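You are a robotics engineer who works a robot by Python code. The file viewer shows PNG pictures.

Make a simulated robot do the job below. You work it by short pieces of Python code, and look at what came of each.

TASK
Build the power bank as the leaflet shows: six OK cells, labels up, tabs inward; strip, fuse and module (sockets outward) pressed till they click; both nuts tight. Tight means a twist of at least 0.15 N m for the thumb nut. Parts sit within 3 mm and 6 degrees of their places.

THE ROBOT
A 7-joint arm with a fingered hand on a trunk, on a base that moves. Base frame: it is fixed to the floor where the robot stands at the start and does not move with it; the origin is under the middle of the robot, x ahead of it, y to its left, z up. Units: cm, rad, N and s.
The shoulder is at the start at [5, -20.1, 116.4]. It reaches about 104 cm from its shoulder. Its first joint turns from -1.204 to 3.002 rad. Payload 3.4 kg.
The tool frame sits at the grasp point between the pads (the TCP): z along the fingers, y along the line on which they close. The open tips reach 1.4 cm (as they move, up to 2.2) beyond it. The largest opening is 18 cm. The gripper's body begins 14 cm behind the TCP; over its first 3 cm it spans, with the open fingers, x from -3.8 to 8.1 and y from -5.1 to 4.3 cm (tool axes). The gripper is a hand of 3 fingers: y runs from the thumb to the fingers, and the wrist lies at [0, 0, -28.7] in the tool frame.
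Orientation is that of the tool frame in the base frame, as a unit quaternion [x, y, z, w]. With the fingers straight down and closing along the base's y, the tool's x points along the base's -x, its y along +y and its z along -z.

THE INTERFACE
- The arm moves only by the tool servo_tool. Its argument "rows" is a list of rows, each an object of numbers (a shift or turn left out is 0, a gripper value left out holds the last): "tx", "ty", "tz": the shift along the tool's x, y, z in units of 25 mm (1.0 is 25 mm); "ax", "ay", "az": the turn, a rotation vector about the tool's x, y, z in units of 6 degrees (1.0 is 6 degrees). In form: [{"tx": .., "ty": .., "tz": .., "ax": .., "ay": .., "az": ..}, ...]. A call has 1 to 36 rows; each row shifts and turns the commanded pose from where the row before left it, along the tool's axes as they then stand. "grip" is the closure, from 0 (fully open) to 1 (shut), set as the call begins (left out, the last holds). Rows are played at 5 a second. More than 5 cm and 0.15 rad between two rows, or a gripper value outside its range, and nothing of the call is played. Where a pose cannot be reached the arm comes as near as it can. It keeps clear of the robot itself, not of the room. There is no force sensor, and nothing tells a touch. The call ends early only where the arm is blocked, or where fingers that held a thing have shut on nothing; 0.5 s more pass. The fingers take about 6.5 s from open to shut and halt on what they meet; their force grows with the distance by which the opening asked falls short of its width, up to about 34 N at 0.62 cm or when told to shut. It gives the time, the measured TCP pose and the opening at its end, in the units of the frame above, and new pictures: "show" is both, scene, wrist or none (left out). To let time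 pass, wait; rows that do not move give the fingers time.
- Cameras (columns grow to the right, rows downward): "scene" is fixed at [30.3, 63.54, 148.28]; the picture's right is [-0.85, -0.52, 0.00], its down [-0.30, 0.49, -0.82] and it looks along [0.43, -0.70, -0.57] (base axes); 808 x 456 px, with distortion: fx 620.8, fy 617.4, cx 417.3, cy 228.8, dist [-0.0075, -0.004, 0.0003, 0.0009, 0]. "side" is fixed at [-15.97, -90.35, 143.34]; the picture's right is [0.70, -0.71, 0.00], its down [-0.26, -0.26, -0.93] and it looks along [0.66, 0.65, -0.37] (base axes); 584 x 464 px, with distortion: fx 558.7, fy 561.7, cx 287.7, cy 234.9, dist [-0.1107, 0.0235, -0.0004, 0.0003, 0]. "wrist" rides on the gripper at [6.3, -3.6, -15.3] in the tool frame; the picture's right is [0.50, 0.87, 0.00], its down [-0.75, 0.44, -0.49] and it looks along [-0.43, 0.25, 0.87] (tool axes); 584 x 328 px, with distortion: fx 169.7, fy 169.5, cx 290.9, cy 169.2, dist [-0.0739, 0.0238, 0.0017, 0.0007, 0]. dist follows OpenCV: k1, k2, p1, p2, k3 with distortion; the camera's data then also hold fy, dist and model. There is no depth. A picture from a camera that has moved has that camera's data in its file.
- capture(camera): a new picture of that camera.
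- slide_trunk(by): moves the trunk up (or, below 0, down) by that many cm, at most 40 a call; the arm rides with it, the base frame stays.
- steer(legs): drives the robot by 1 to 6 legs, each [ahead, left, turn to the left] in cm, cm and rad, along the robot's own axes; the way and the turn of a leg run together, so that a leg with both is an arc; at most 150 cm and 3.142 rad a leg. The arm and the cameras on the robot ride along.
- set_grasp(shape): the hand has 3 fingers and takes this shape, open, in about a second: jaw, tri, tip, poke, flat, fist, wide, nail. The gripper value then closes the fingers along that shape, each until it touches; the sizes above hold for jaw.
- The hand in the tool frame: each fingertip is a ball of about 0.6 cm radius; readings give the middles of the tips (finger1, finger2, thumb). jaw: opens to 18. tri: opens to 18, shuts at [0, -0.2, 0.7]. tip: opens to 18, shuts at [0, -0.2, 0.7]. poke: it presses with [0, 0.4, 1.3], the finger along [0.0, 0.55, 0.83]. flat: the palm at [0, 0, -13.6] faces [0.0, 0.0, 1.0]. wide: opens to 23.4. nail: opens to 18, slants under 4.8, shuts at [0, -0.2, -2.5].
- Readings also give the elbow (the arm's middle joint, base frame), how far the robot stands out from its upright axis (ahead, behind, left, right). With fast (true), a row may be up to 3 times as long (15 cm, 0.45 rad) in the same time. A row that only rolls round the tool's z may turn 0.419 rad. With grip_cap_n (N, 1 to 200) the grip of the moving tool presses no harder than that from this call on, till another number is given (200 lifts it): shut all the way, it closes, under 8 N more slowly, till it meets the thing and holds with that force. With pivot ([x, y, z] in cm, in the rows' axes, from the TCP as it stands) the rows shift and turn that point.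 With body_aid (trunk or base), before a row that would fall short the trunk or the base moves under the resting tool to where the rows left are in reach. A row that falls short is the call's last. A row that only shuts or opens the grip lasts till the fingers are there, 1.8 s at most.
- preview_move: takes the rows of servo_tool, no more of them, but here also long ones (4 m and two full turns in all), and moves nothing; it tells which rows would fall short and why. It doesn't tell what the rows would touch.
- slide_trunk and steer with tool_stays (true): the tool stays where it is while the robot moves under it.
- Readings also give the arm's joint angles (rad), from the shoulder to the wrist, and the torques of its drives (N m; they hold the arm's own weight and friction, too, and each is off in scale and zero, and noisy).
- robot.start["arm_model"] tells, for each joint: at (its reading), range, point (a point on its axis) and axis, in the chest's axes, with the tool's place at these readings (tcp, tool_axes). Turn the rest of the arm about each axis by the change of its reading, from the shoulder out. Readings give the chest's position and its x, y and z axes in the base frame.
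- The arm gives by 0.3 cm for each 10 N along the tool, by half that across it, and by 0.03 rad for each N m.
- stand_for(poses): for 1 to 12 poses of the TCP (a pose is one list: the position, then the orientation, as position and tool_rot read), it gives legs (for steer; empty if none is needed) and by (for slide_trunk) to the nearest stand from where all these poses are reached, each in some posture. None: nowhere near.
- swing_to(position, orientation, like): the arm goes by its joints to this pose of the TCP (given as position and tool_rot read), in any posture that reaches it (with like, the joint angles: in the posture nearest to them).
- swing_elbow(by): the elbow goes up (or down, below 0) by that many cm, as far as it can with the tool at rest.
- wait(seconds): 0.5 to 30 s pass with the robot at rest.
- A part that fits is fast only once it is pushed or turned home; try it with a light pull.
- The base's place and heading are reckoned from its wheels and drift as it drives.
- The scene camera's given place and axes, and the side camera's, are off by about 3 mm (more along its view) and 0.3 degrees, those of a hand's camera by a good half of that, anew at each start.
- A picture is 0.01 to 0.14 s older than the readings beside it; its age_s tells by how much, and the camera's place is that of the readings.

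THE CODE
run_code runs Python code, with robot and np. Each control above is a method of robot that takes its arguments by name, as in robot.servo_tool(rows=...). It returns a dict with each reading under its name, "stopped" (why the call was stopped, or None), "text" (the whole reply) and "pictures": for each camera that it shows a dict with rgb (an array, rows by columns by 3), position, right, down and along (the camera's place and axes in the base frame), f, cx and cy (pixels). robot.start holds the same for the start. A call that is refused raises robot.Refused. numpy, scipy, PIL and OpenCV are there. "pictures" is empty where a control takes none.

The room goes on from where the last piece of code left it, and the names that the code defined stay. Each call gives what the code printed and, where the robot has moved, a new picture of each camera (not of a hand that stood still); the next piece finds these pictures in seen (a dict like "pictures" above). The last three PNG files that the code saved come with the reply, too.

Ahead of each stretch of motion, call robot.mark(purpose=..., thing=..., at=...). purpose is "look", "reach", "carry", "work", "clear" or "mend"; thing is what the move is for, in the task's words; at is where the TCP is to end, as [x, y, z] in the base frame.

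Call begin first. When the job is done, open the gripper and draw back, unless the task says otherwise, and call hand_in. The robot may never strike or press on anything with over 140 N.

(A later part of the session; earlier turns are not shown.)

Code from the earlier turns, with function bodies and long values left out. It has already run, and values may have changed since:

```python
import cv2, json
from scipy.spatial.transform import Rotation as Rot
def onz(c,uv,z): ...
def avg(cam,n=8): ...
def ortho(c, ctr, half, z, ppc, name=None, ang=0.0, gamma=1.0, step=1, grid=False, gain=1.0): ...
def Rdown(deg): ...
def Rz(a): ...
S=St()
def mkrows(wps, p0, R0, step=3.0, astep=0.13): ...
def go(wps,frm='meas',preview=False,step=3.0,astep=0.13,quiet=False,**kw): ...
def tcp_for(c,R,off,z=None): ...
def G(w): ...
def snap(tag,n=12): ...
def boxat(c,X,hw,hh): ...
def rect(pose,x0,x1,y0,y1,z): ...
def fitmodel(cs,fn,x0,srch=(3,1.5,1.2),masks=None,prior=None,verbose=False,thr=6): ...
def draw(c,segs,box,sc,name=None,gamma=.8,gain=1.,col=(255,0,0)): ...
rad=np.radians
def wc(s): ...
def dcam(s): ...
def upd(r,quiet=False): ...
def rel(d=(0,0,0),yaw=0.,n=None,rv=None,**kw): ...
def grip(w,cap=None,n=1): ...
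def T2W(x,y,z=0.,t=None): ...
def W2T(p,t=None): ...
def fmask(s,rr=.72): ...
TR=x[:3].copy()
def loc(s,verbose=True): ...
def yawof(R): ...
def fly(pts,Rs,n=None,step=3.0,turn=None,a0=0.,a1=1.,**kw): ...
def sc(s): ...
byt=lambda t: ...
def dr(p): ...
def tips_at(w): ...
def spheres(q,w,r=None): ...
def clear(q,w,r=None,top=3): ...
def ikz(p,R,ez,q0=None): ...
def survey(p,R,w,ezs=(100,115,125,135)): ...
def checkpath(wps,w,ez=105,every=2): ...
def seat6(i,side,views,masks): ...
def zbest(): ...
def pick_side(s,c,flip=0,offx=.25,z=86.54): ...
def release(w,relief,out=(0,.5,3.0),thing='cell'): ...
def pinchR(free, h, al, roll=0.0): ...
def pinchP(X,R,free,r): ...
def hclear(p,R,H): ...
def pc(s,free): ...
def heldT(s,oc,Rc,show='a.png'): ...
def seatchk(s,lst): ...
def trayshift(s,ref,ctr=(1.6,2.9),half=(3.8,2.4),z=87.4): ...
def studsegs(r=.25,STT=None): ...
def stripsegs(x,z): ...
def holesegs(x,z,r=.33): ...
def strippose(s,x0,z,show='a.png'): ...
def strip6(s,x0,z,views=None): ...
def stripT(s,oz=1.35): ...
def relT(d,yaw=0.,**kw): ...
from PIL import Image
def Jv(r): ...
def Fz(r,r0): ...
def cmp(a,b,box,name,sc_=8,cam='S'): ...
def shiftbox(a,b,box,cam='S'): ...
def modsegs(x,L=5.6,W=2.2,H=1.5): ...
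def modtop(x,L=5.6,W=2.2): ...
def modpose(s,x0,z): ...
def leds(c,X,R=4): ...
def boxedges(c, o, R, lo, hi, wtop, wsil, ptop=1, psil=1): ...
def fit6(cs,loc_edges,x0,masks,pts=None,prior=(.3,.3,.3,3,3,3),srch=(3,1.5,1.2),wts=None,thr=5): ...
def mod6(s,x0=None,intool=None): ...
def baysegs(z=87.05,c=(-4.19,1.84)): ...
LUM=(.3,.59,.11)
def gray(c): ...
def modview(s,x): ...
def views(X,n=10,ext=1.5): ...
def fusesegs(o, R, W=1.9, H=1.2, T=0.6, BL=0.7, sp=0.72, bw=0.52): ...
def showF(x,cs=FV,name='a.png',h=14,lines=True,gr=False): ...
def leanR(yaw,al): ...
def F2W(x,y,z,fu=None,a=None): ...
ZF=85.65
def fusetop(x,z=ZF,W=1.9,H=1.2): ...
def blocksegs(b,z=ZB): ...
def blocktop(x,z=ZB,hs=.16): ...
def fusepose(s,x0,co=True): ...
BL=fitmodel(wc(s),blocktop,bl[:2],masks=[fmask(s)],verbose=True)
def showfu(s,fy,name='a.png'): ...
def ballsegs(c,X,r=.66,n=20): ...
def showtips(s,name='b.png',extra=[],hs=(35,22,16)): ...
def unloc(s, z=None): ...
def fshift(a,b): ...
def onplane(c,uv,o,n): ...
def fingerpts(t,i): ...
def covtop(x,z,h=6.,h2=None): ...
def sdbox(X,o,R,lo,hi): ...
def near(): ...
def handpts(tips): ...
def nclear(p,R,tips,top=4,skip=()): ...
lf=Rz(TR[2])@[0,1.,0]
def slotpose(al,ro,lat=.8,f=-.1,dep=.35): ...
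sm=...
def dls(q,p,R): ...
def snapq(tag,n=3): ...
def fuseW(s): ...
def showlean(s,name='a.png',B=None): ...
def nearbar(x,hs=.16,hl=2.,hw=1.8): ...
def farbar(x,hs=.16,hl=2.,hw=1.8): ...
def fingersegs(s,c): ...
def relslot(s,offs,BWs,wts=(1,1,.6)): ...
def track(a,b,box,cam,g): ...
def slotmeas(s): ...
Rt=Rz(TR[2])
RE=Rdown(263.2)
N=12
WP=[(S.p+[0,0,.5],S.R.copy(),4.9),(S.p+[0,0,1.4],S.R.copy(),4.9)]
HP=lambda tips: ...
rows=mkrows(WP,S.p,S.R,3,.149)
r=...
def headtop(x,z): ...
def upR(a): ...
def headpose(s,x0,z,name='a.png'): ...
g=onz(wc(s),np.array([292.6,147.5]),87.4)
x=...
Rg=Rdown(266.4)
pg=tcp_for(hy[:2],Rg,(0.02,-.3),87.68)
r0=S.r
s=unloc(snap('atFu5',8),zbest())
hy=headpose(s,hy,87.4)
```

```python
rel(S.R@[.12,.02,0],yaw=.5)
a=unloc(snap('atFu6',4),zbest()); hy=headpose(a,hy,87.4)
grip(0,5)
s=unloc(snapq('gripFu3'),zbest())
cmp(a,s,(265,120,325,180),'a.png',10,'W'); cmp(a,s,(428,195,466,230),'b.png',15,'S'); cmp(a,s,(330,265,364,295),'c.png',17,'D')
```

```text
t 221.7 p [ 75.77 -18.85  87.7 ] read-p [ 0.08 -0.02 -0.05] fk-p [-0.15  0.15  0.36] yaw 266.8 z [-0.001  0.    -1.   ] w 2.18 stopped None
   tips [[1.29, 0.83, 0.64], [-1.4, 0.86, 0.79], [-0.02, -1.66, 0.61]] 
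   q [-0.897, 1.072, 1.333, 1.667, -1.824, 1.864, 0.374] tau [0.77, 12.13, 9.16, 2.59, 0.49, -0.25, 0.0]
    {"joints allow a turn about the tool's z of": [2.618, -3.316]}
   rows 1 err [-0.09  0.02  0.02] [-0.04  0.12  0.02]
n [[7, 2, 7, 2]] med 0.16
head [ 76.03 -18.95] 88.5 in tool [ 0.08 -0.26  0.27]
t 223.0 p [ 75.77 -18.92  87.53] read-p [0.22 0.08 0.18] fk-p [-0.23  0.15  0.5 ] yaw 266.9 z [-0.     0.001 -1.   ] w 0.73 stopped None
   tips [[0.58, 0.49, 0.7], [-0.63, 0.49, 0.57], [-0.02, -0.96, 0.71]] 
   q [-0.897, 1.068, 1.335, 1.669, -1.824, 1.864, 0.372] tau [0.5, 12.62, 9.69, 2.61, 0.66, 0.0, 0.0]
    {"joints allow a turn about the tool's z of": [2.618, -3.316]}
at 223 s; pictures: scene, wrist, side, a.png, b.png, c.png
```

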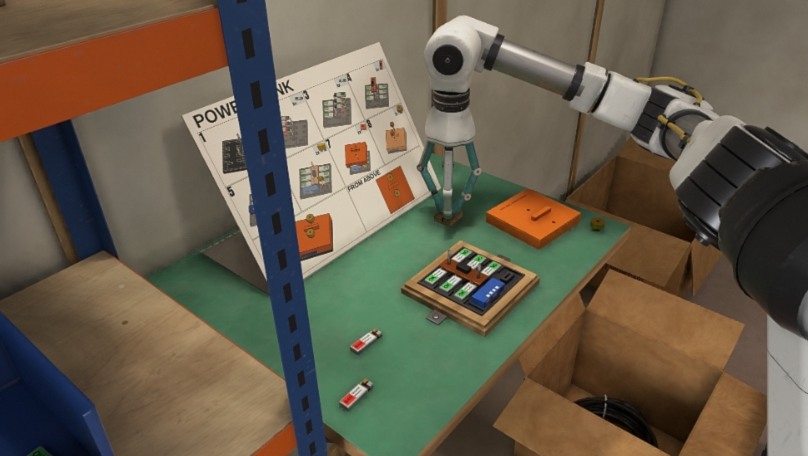

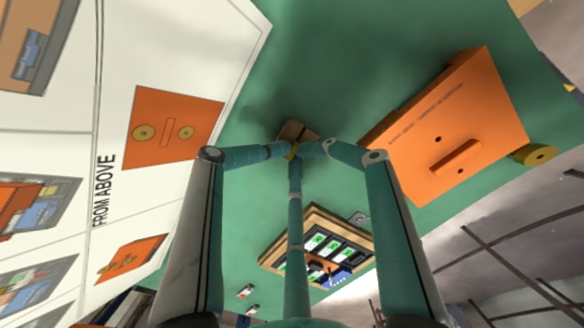

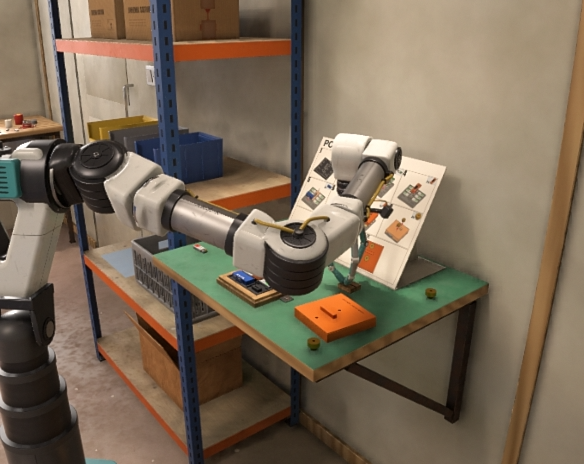

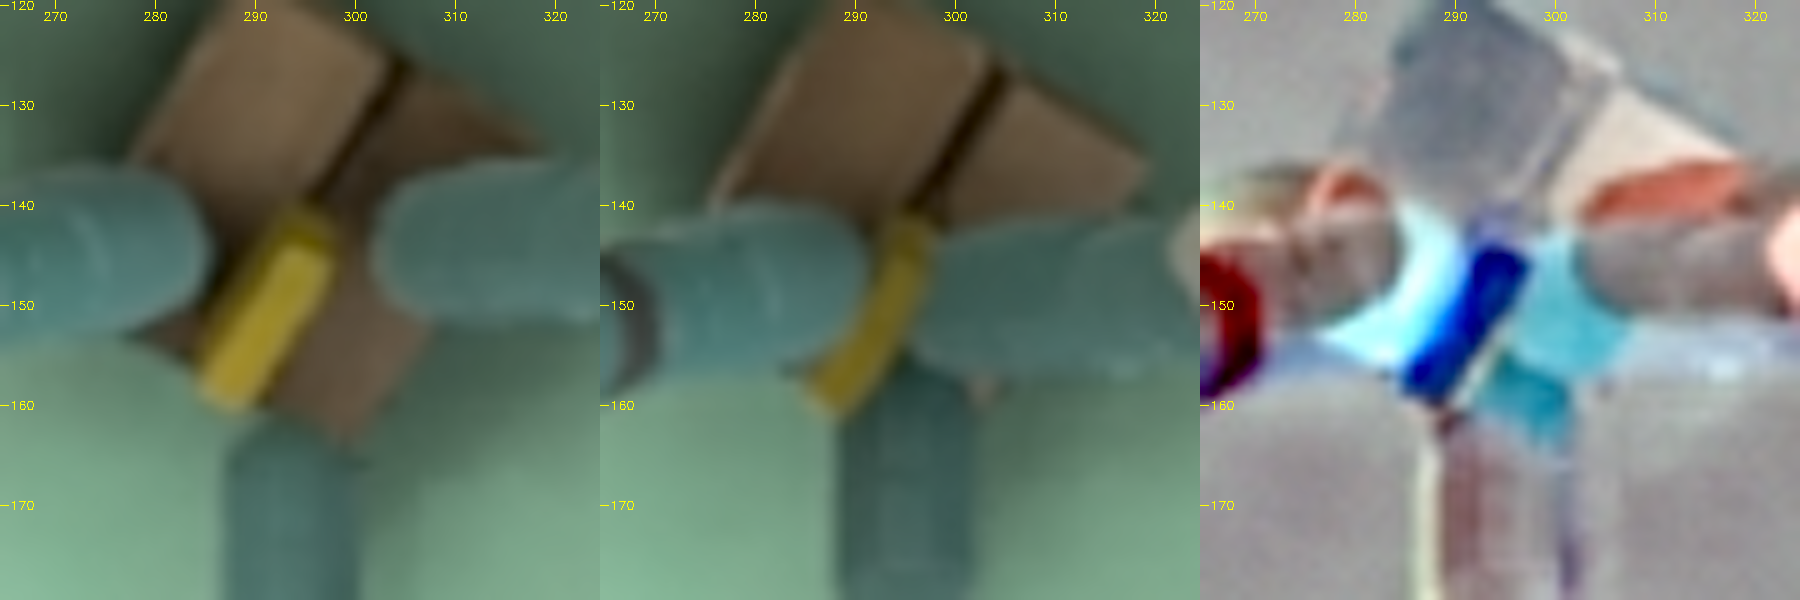

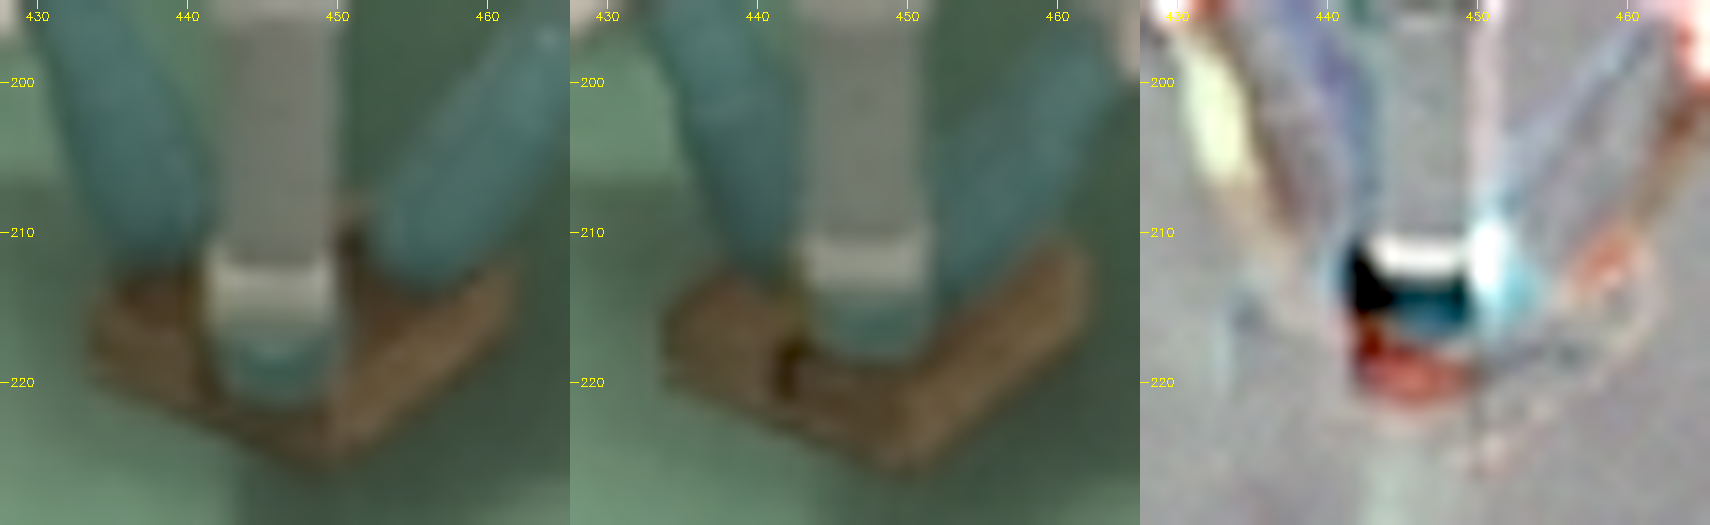

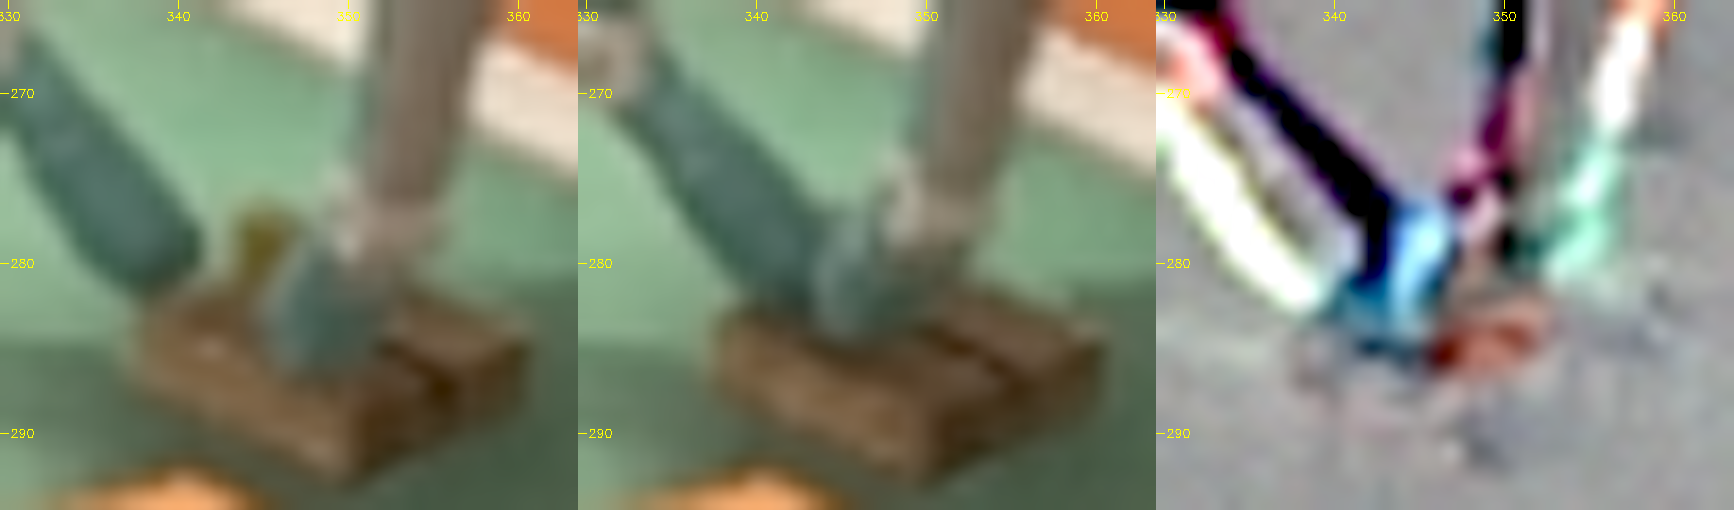

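```python
Rh=Rdown(263.2); ph=tcp_for(T2W(-4.19,-3.6),Rh,(.03,-.23),88.9)
robot.mark(purpose='carry',thing='fuse',at=[float(v) for v in ph])
go([(S.p+[0,0,.4],None),(S.p+[0,0,1.2],None),(S.p+[0,0,2.4],None),(S.p+[-.5,.3,3.6],None)])
s=unloc(snapq('liftFu3'),zbest()); t=robot.capture(camera='side'); print(t.get('time_s'),S.r['time_s'])
cmp(byt('gripFu3'),s,(265,120,325,180),'b.png',10,'W')
FT2=np.array([.03,-.23,.88])
def showup(s,tilt=0.,name='a.png',extra=[]):
    o=s['p']+s['R']@FT2; R=s['R']@Rot.from_rotvec([rad(90-tilt),0,0]).as_matrix(); sg=fusesegs(o,R,T=.5,BL=.65)+extra
    ims=[[cv2.resize(draw(c,g,boxat(c,o-[0,0,.5],h,h),int(320/h)+1,gamma=.7),(560,560),interpolation=cv2.INTER_AREA) for c,h in zip((wc(s),sc(s),dcam(s)),(24,14,12))] for g in ([],sg)]
    Image.fromarray(np.vstack([np.hstack(i) for i in ims])).save(name)
showup(s)
```

```text
t 224.4 p [ 75.3  -18.69  91.3 ] read-p [-0.03  0.03 -0.09] fk-p [-0.31  0.16  0.38] yaw 266.8 z [-0.001 -0.001 -1.   ] w 0.72 stopped None
   tips [[0.58, 0.49, 0.7], [-0.63, 0.49, 0.57], [-0.02, -0.96, 0.71]] 
   q [-0.892, 1.089, 1.415, 1.684, -1.808, 1.955, 0.387] tau [1.41, 12.56, 9.61, 2.35, 0.7, -0.07, -0.03]
    {"joints allow a turn about the tool's z of": [2.618, -3.316]}
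   rows 4 err [ 0.03 -0.07  0.17] [-0.11  0.03 -0.04]
None 224.4
at 224 s; pictures: scene, wrist, side, b.png, a.png
```

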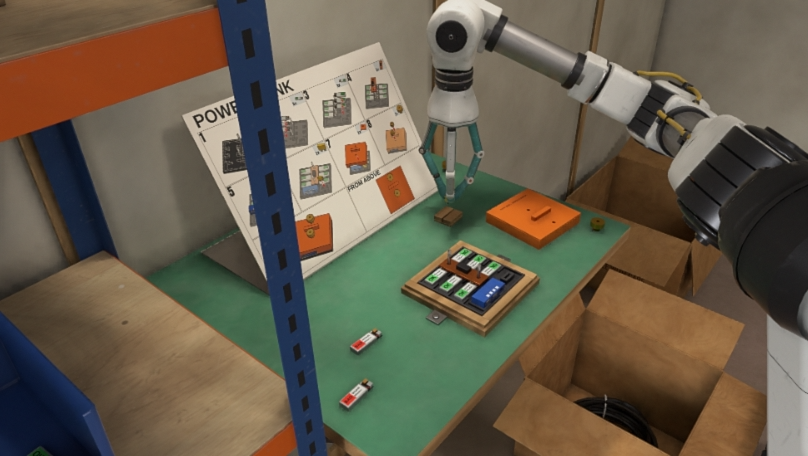

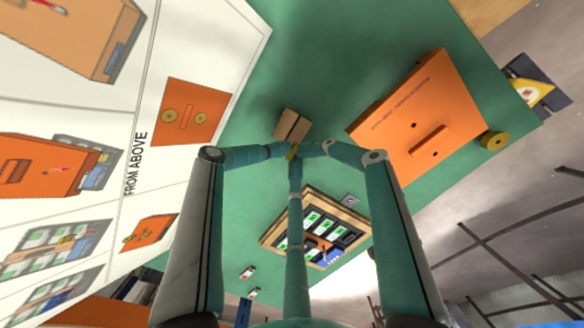

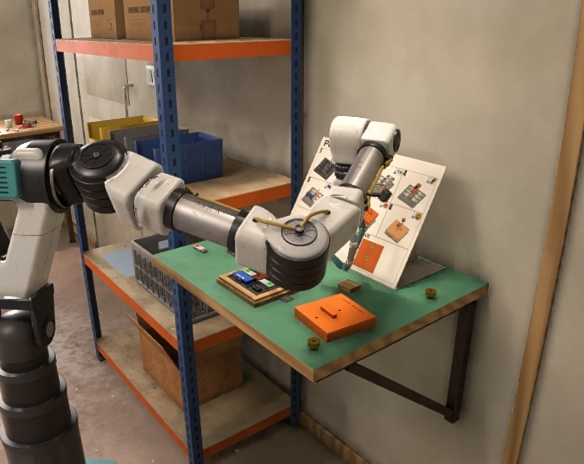

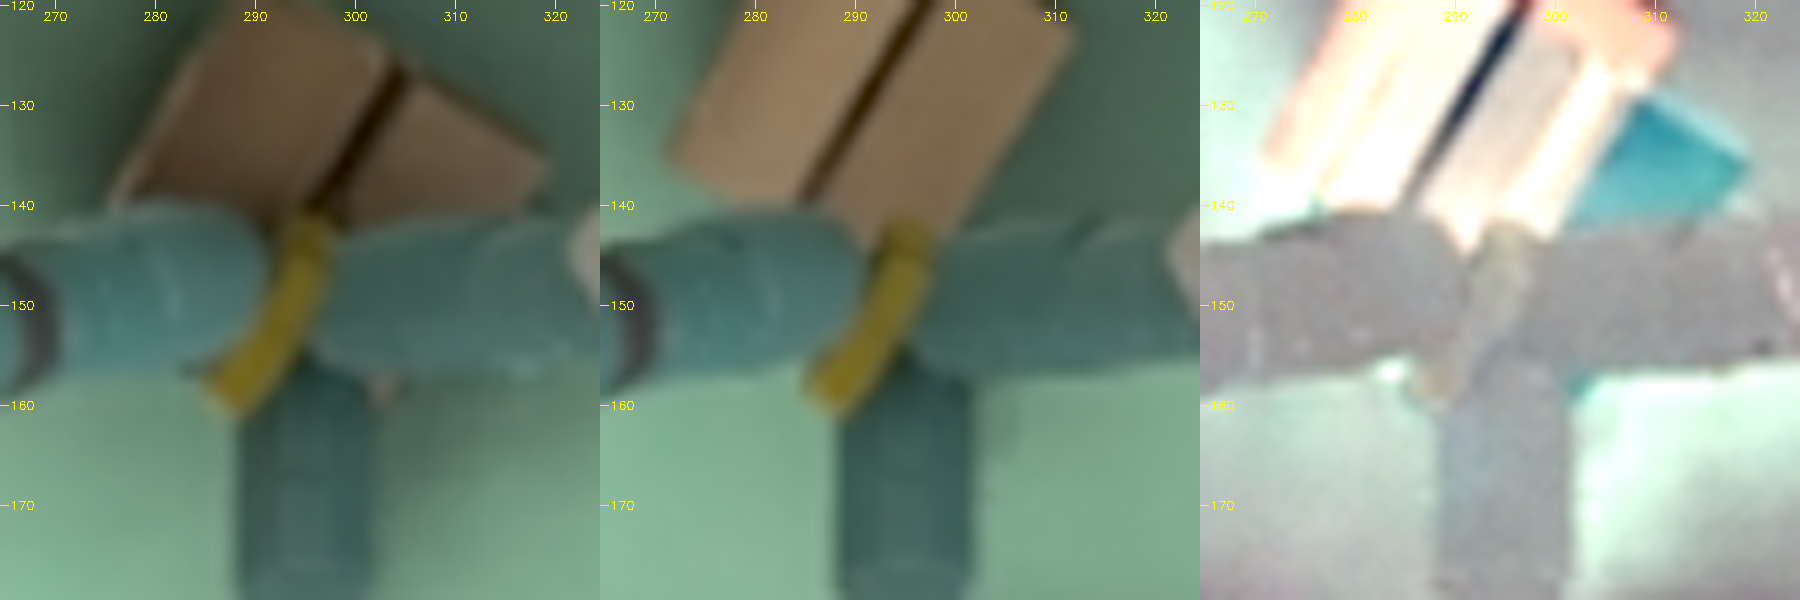

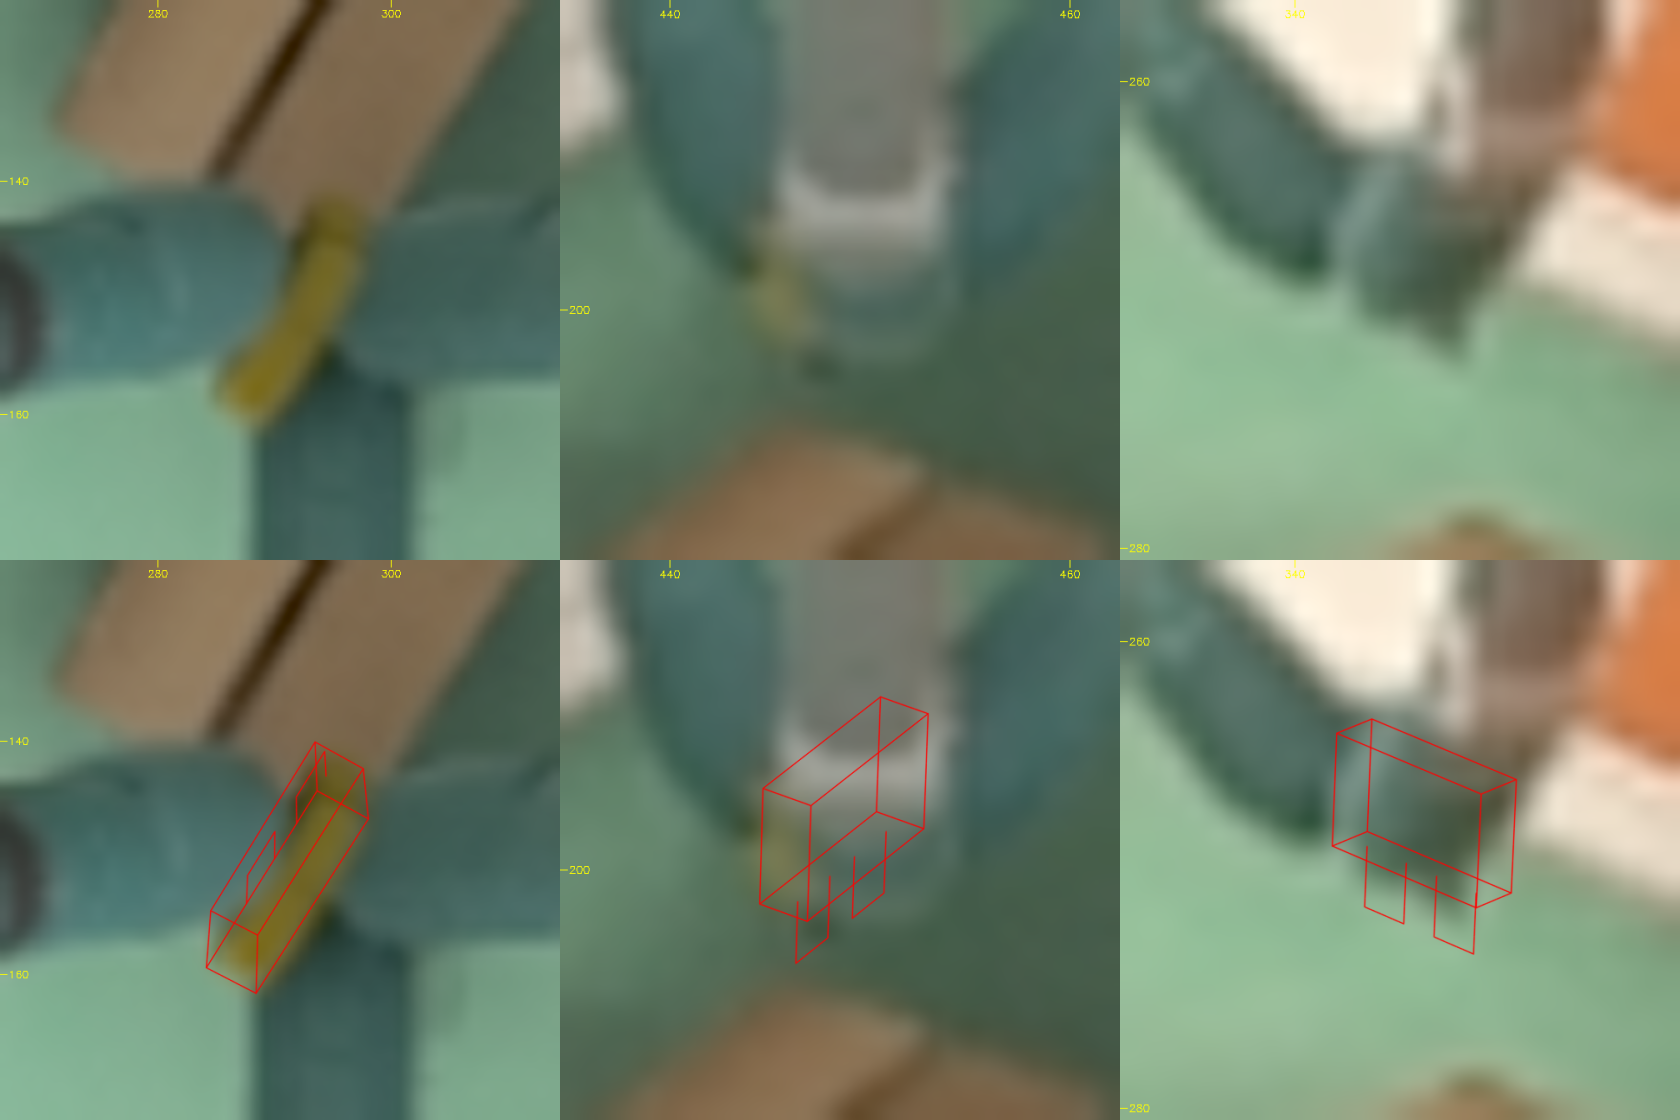

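```python
ims=[]
for t in ['stripLow','stripPress1','hoverBay','afterMod','nailAt2','nailHover']:
    q=byt(t); q2=loc(dict(q),verbose=False)
    ims.append(ortho(gray(wc(q2)),T2W(-4.19,-3.58),(1.,1.6),87.4,190,ang=TR[2],gamma=.8,gain=2.2,grid=True,step=.5)); print(t,W2T(wc(q2)['position']).round(1))
Image.fromarray(np.vstack([np.hstack(ims[:3]),np.hstack(ims[3:])])).save('a.png')
ims=[]
for t,g in (('hoverR3',[72.99,-16.47,rad(-18)]),('nailAt2',[71.62,-16.22,rad(-13)])):
    q=byt(t); y=fitmodel(wc(q),lambda x:[(a,b,1,(1.,0,0)) for a,b in rect(x,-.95,.95,-.6,.6,ZF)],g)
    ims.append(ortho(gray(wc(q)),y[:2],(1.5,1.5),85.45,250,ang=y[2],grid=True,step=.25,gain=1 if t=='hoverR3' else 1.7))
s['W0']=avg('wrist',16); s=unloc(s,zbest())
ims.append(ortho(gray(wc(s)),s['p'],(1.5,1.5),s['p'][2]-.28,250,ang=rad(yawof(s['R'])),grid=True,step=.25,gain=2))
Image.fromarray(np.hstack(ims)).resize((1800,600),Image.LANCZOS).save('b.png')
q=byt('atFu6')
Image.fromarray(np.hstack([ortho(wc(k),k['p'],(1.7,1.2),k['p'][2]-.28,250,ang=rad(yawof(k['R'])),grid=True,step=.25,gain=1.6) for k in (q,s)])).save('c.png')
```

```text
stripLow [ -4.2  -2.8 104.7]
stripPress1 [ -4.2  -2.8 104.4]
hoverBay [ -0.9  -3.8 104.5]
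afterMod [ -2.   -4.  107.4]
nailAt2 [  3.6 -15.1  98.3]
nailHover [  3.4 -14.7 105.5]
at 224 s; pictures: a.png, b.png, c.png
```

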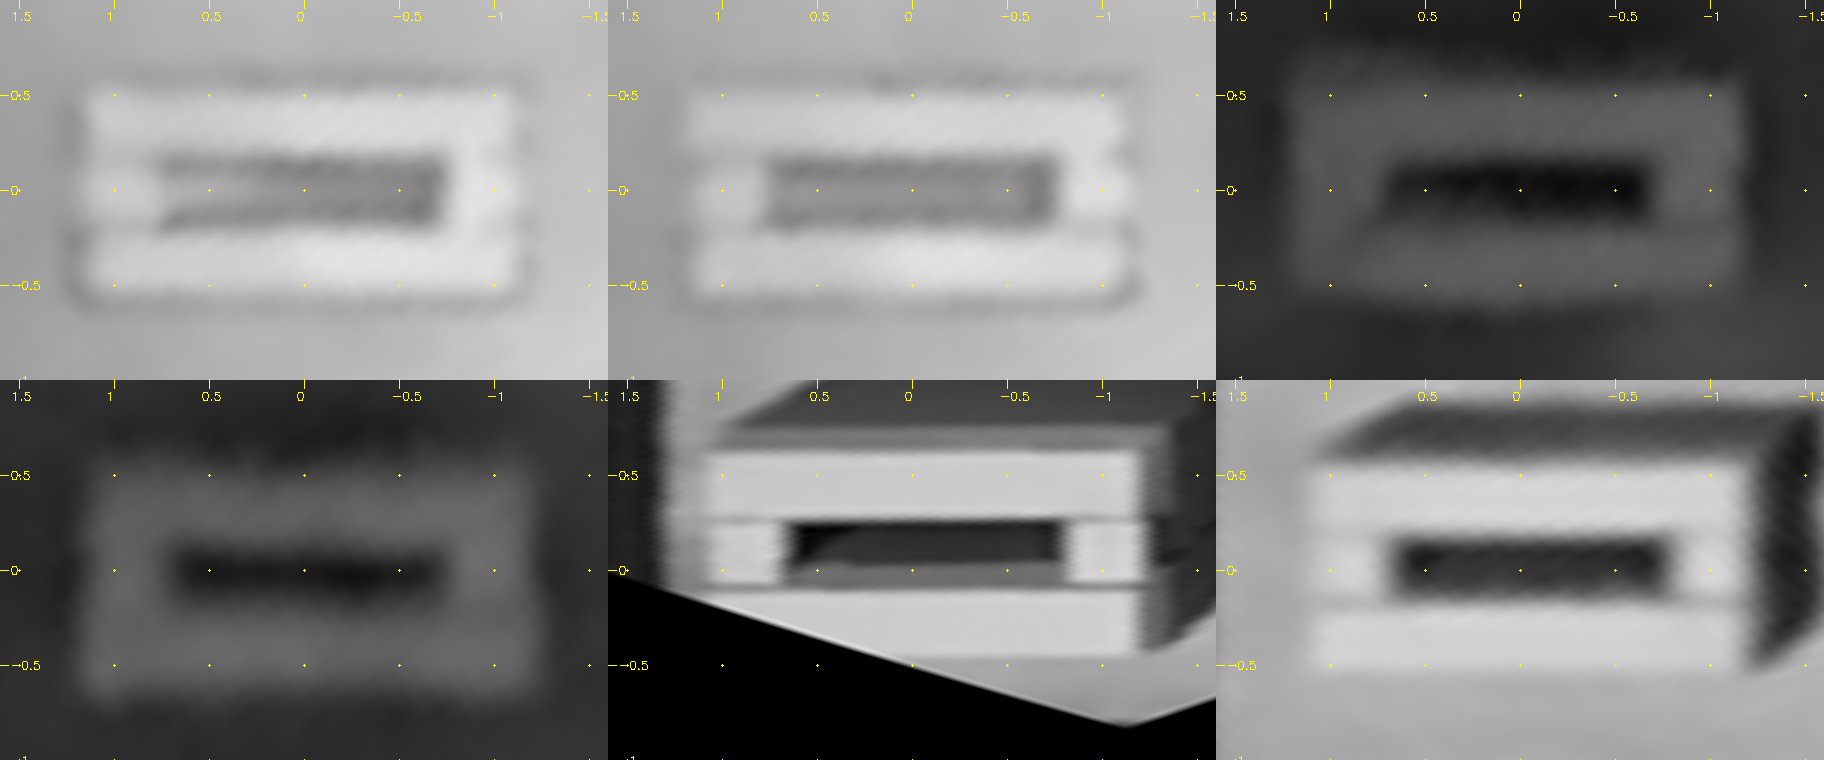

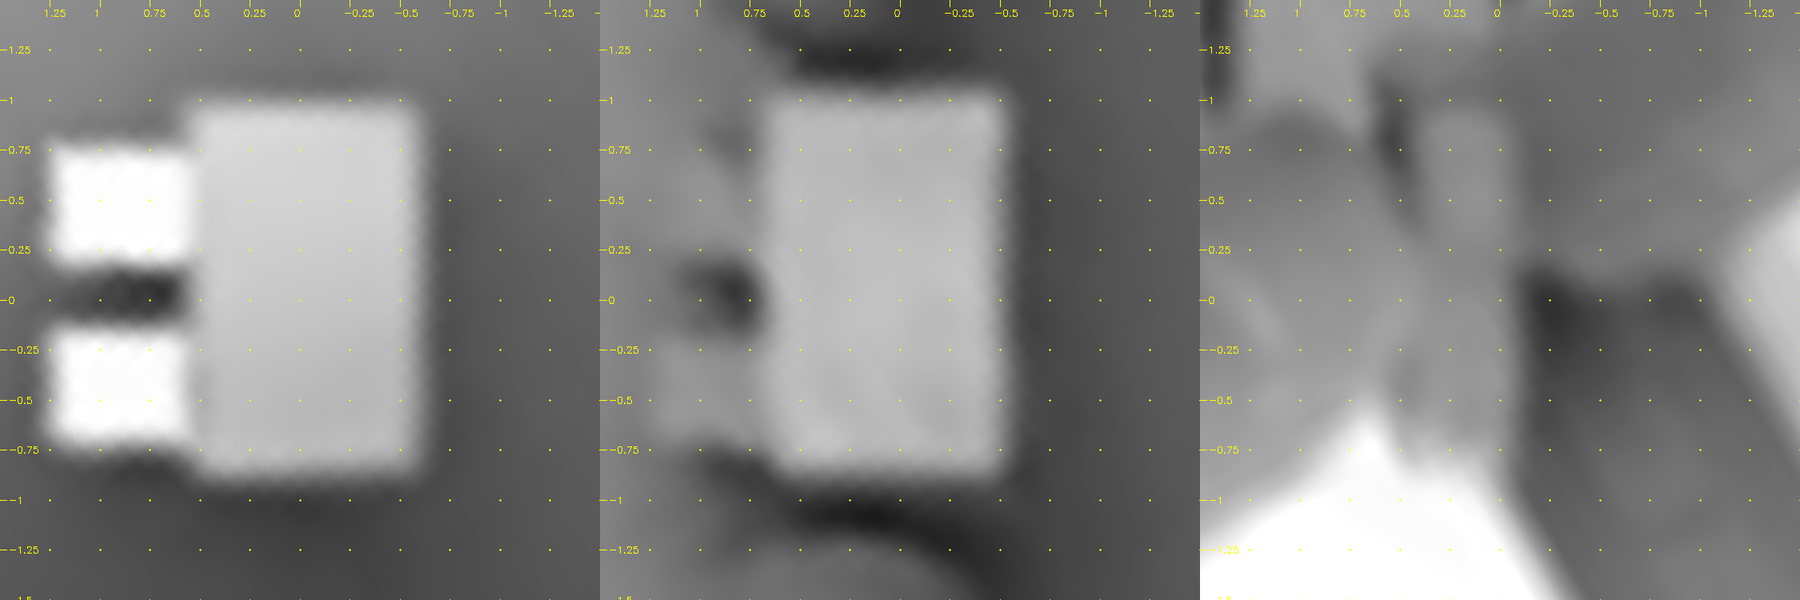

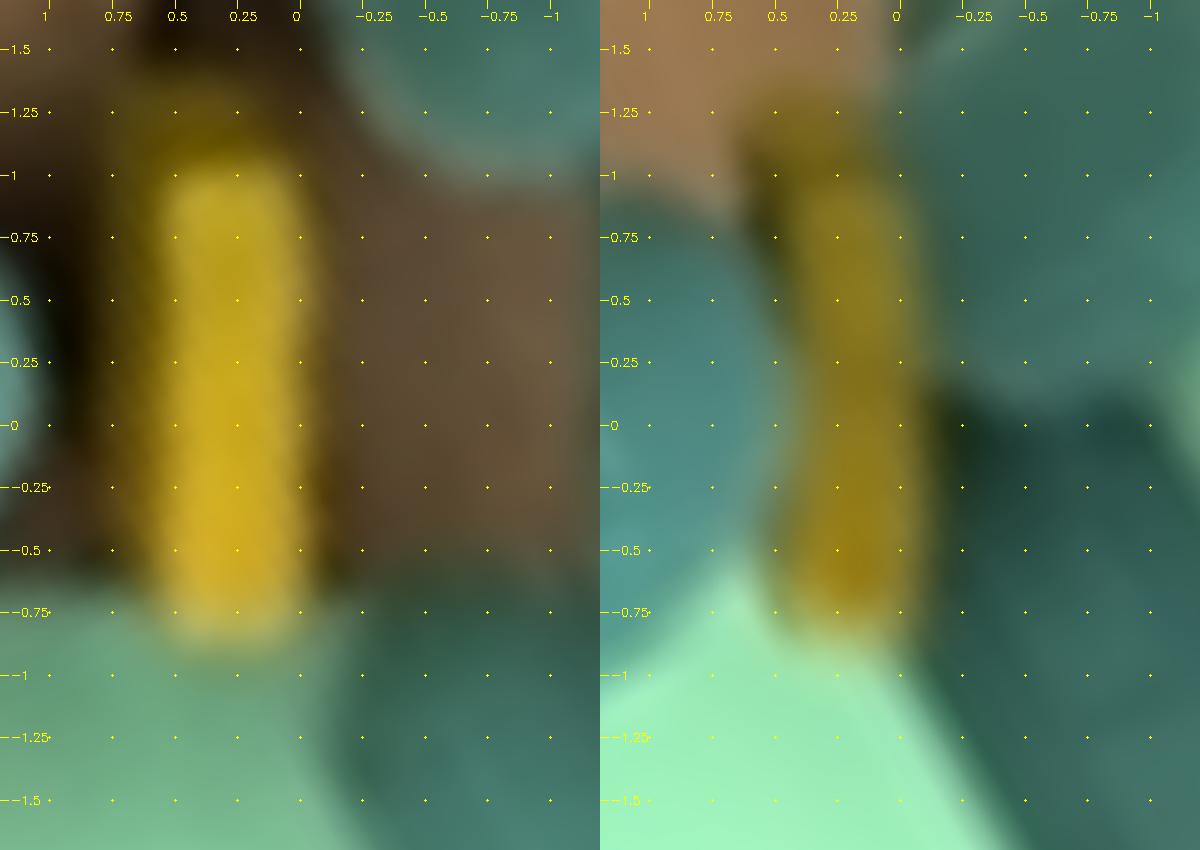

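```python
BT2=np.array([.05,-.19,2.13])
Rh=Rdown(263.2)@Rot.from_rotvec([0,rad(-5),0]).as_matrix(); print(Rh[:,0])
ph=T2W(-4.19,-3.6+.15,87.4+.55)-Rh@BT2
robot.mark(purpose='carry',thing='fuse',at=[float(v) for v in ph-[0,0,1.2]])
fly([[70,-15.5,92.6],ph+[1,-.8,2.8],ph],Rh,step=2.8)
s=loc(snap('hoverHold')); s['S']=avg('scene',12)
def holdtop(x,z=87.4): return [(a,b,1,LUM) for a,b in rect([x[0],x[1],TR[2]],-.55,.55,-1.14,1.14,z)]
def holdsegs(c=(-4.19,-3.6),z=87.4): return rect(TR,c[0]-.55,c[0]+.55,c[1]-1.14,c[1]+1.14,z)+rect(TR,c[0]-.19,c[0]+.19,c[1]-.775,c[1]+.775,z)
def holdview(s):
    print('blade tips in tray',np.round(W2T(s['p']+s['R']@BT2),2).tolist())
    o=s['p']+s['R']@(BT2-[0,.02,1.25]); R=s['R']@Rot.from_rotvec([rad(90),0,0]).as_matrix(); sg=fusesegs(o,R,T=.5,BL=.65)+holdsegs()+rect(TR,-5.27,-3.07,-1.04,4.56,88.2)
    ims=[[cv2.resize(draw(c,g,boxat(c,T2W(-4.19,-3.6,87.8),h,h),int(400/h)+1,gamma=.6,gain=1.3),(700,700),interpolation=cv2.INTER_AREA) for c,h in zip((wc(s),sc(s)),(26,15))] for g in ([],sg)]
    Image.fromarray(np.vstack([np.hstack(i) for i in ims])).save('a.png')
holdview(s)
```

```text
[-0.11795341 -0.98918697 -0.08715574]
t 226.8 p [58.48 -7.34 90.05] read-p [-0.04  0.08  0.  ] fk-p [-0.35  0.06  0.24] yaw 263.4 z [ 0.008  0.083 -0.996] w 0.72 stopped None
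   tips [[0.58, 0.49, 0.7], [-0.63, 0.49, 0.57], [-0.02, -0.96, 0.71]] 
   q [-0.892, 0.848, 1.4, 2.295, -1.623, 1.962, 0.878] tau [-1.98, 9.48, 7.27, 1.51, 0.65, -0.26, 0.01]
    {"joints allow a turn about the tool's z of": [2.094, -3.84]}
   rows 10 err [-0.01  0.13 -0.03] [-0.18  0.11  0.17]
nest off [-0.105  0.119  0.003 -0.035] tcp in tray [-4.3  -3.55 90.08]
blade tips in tray [-4.11, -3.43, 87.96]
at 227 s; pictures: scene, wrist, side, a.png
```

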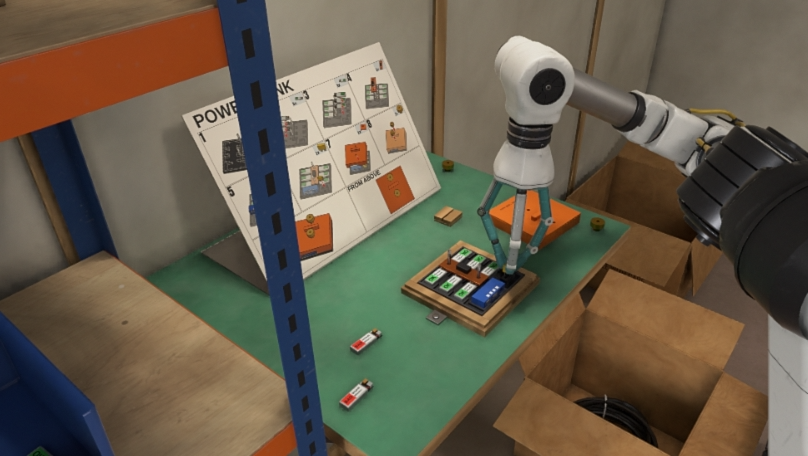

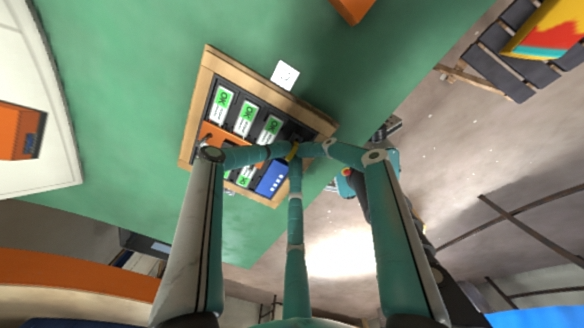

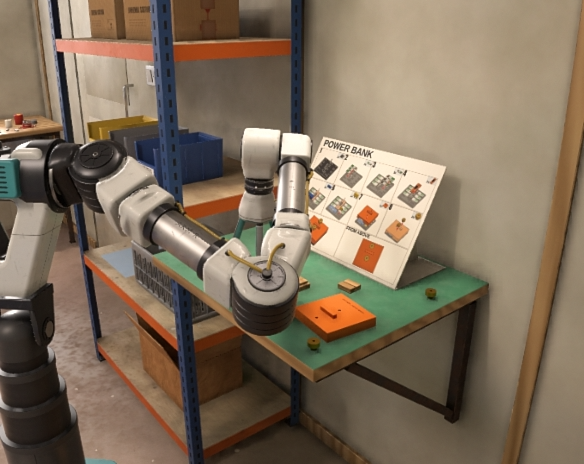

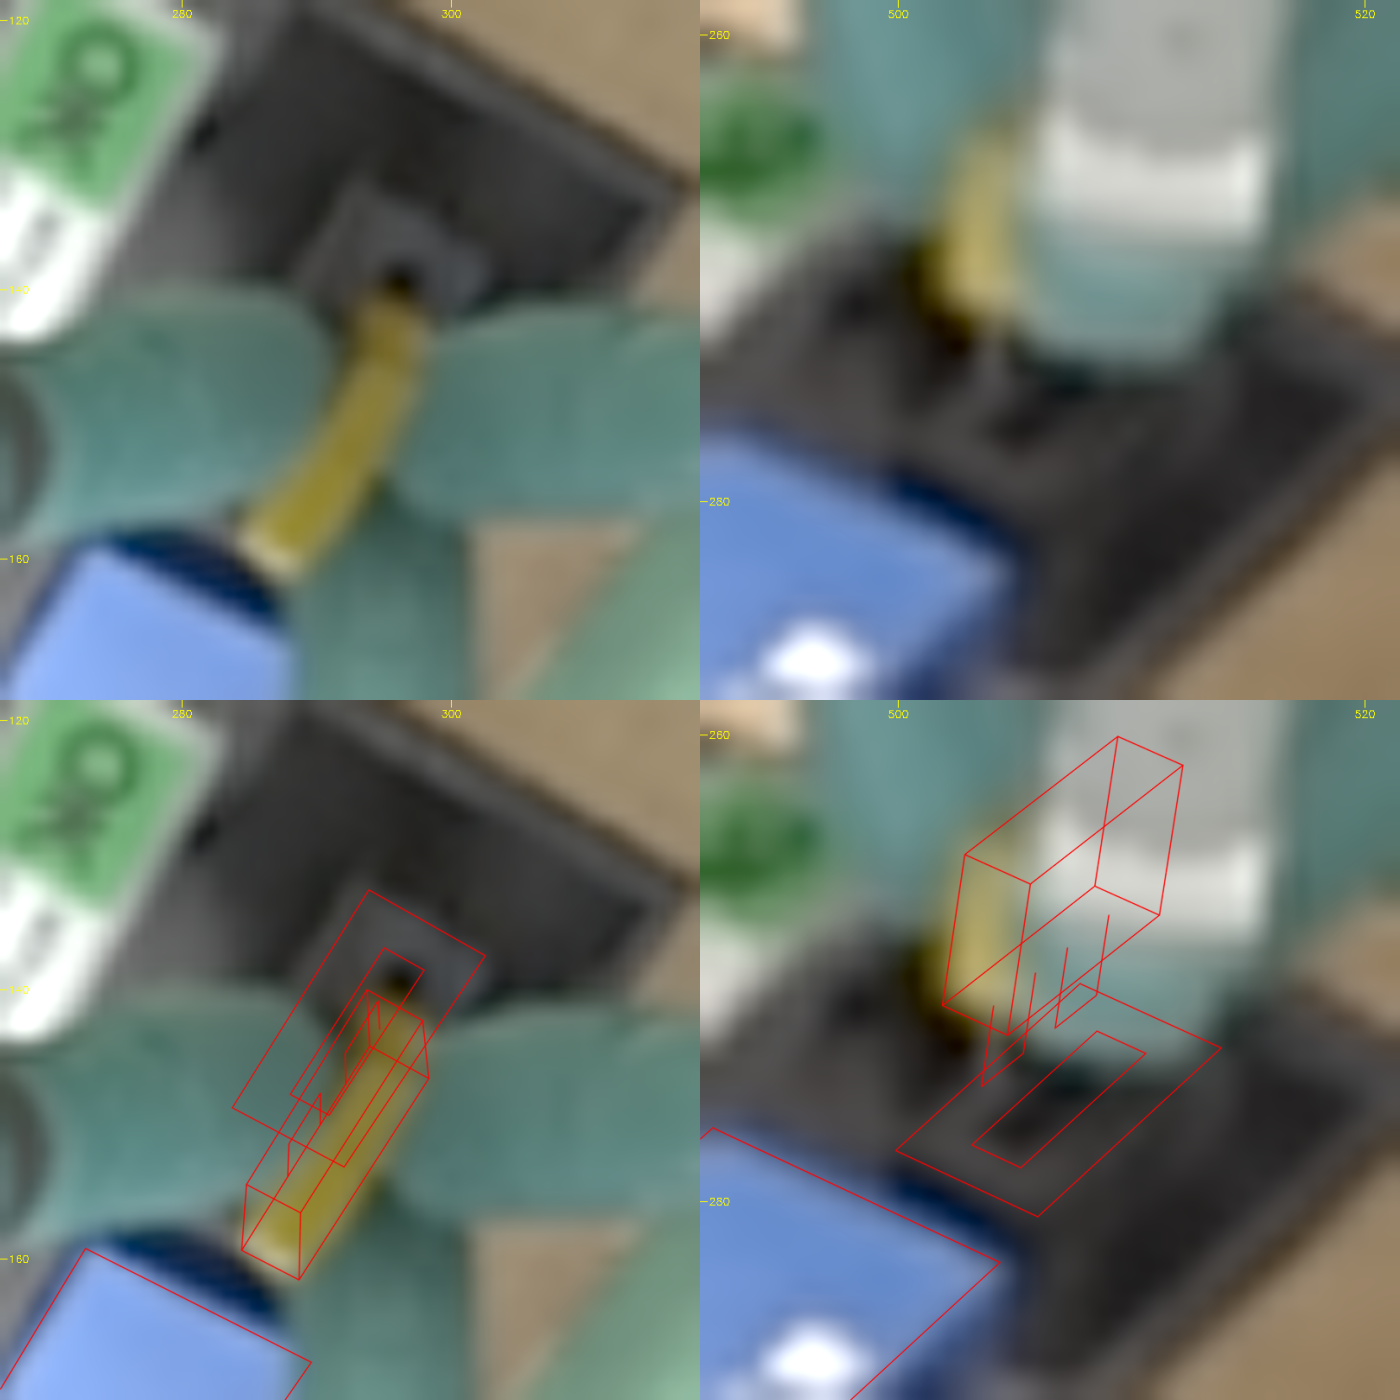

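```python
r0=S.r; z0=zbest(); p=S.p.copy()
go([(p+Rt@d,None) for d in ([-.09,0,-.22],[-.09,-.02,-.42],[-.09,-.12,-.52],[-.09,-.22,-.61],[-.09,-.29,-.7],[-.09,-.27,-.85])]); print('Fz',Fz(S.r,r0),'dz',zbest()-z0)
s=loc(snap('inHold')); s['S']=avg('scene',12); holdview(s)
cmp(byt('hoverHold'),s,(265,120,325,180),'b.png',10,'W')
```

```text
t 228.3 p [58.35 -7.63 89.27] read-p [ 0.06 -0.11 -0.06] fk-p [-0.23  0.12  0.3 ] yaw 263.2 z [ 0.008  0.087 -0.996] w 0.71 stopped None
   tips [[0.5, 0.48, 0.58], [-0.46, 0.58, 0.61], [-0.02, -0.96, 0.71]] 
   q [-0.894, 0.827, 1.388, 2.295, -1.642, 1.948, 0.857] tau [-3.46, 8.26, 6.76, 2.31, 0.38, -0.06, -0.02]
    {"joints allow a turn about the tool's z of": [2.094, -3.84]}
   rows 6 err [-0.01 -0.04  0.08] [ 0.18  0.04 -0.15]
Fz 4.711000808628187 dz -0.8065566916846905
nest off [-0.128  0.045  0.    -0.018] tcp in tray [-4.37 -3.8  89.29]
blade tips in tray [-4.18, -3.66, 87.17]
at 228 s; pictures: scene, wrist, side, a.png, b.png
```

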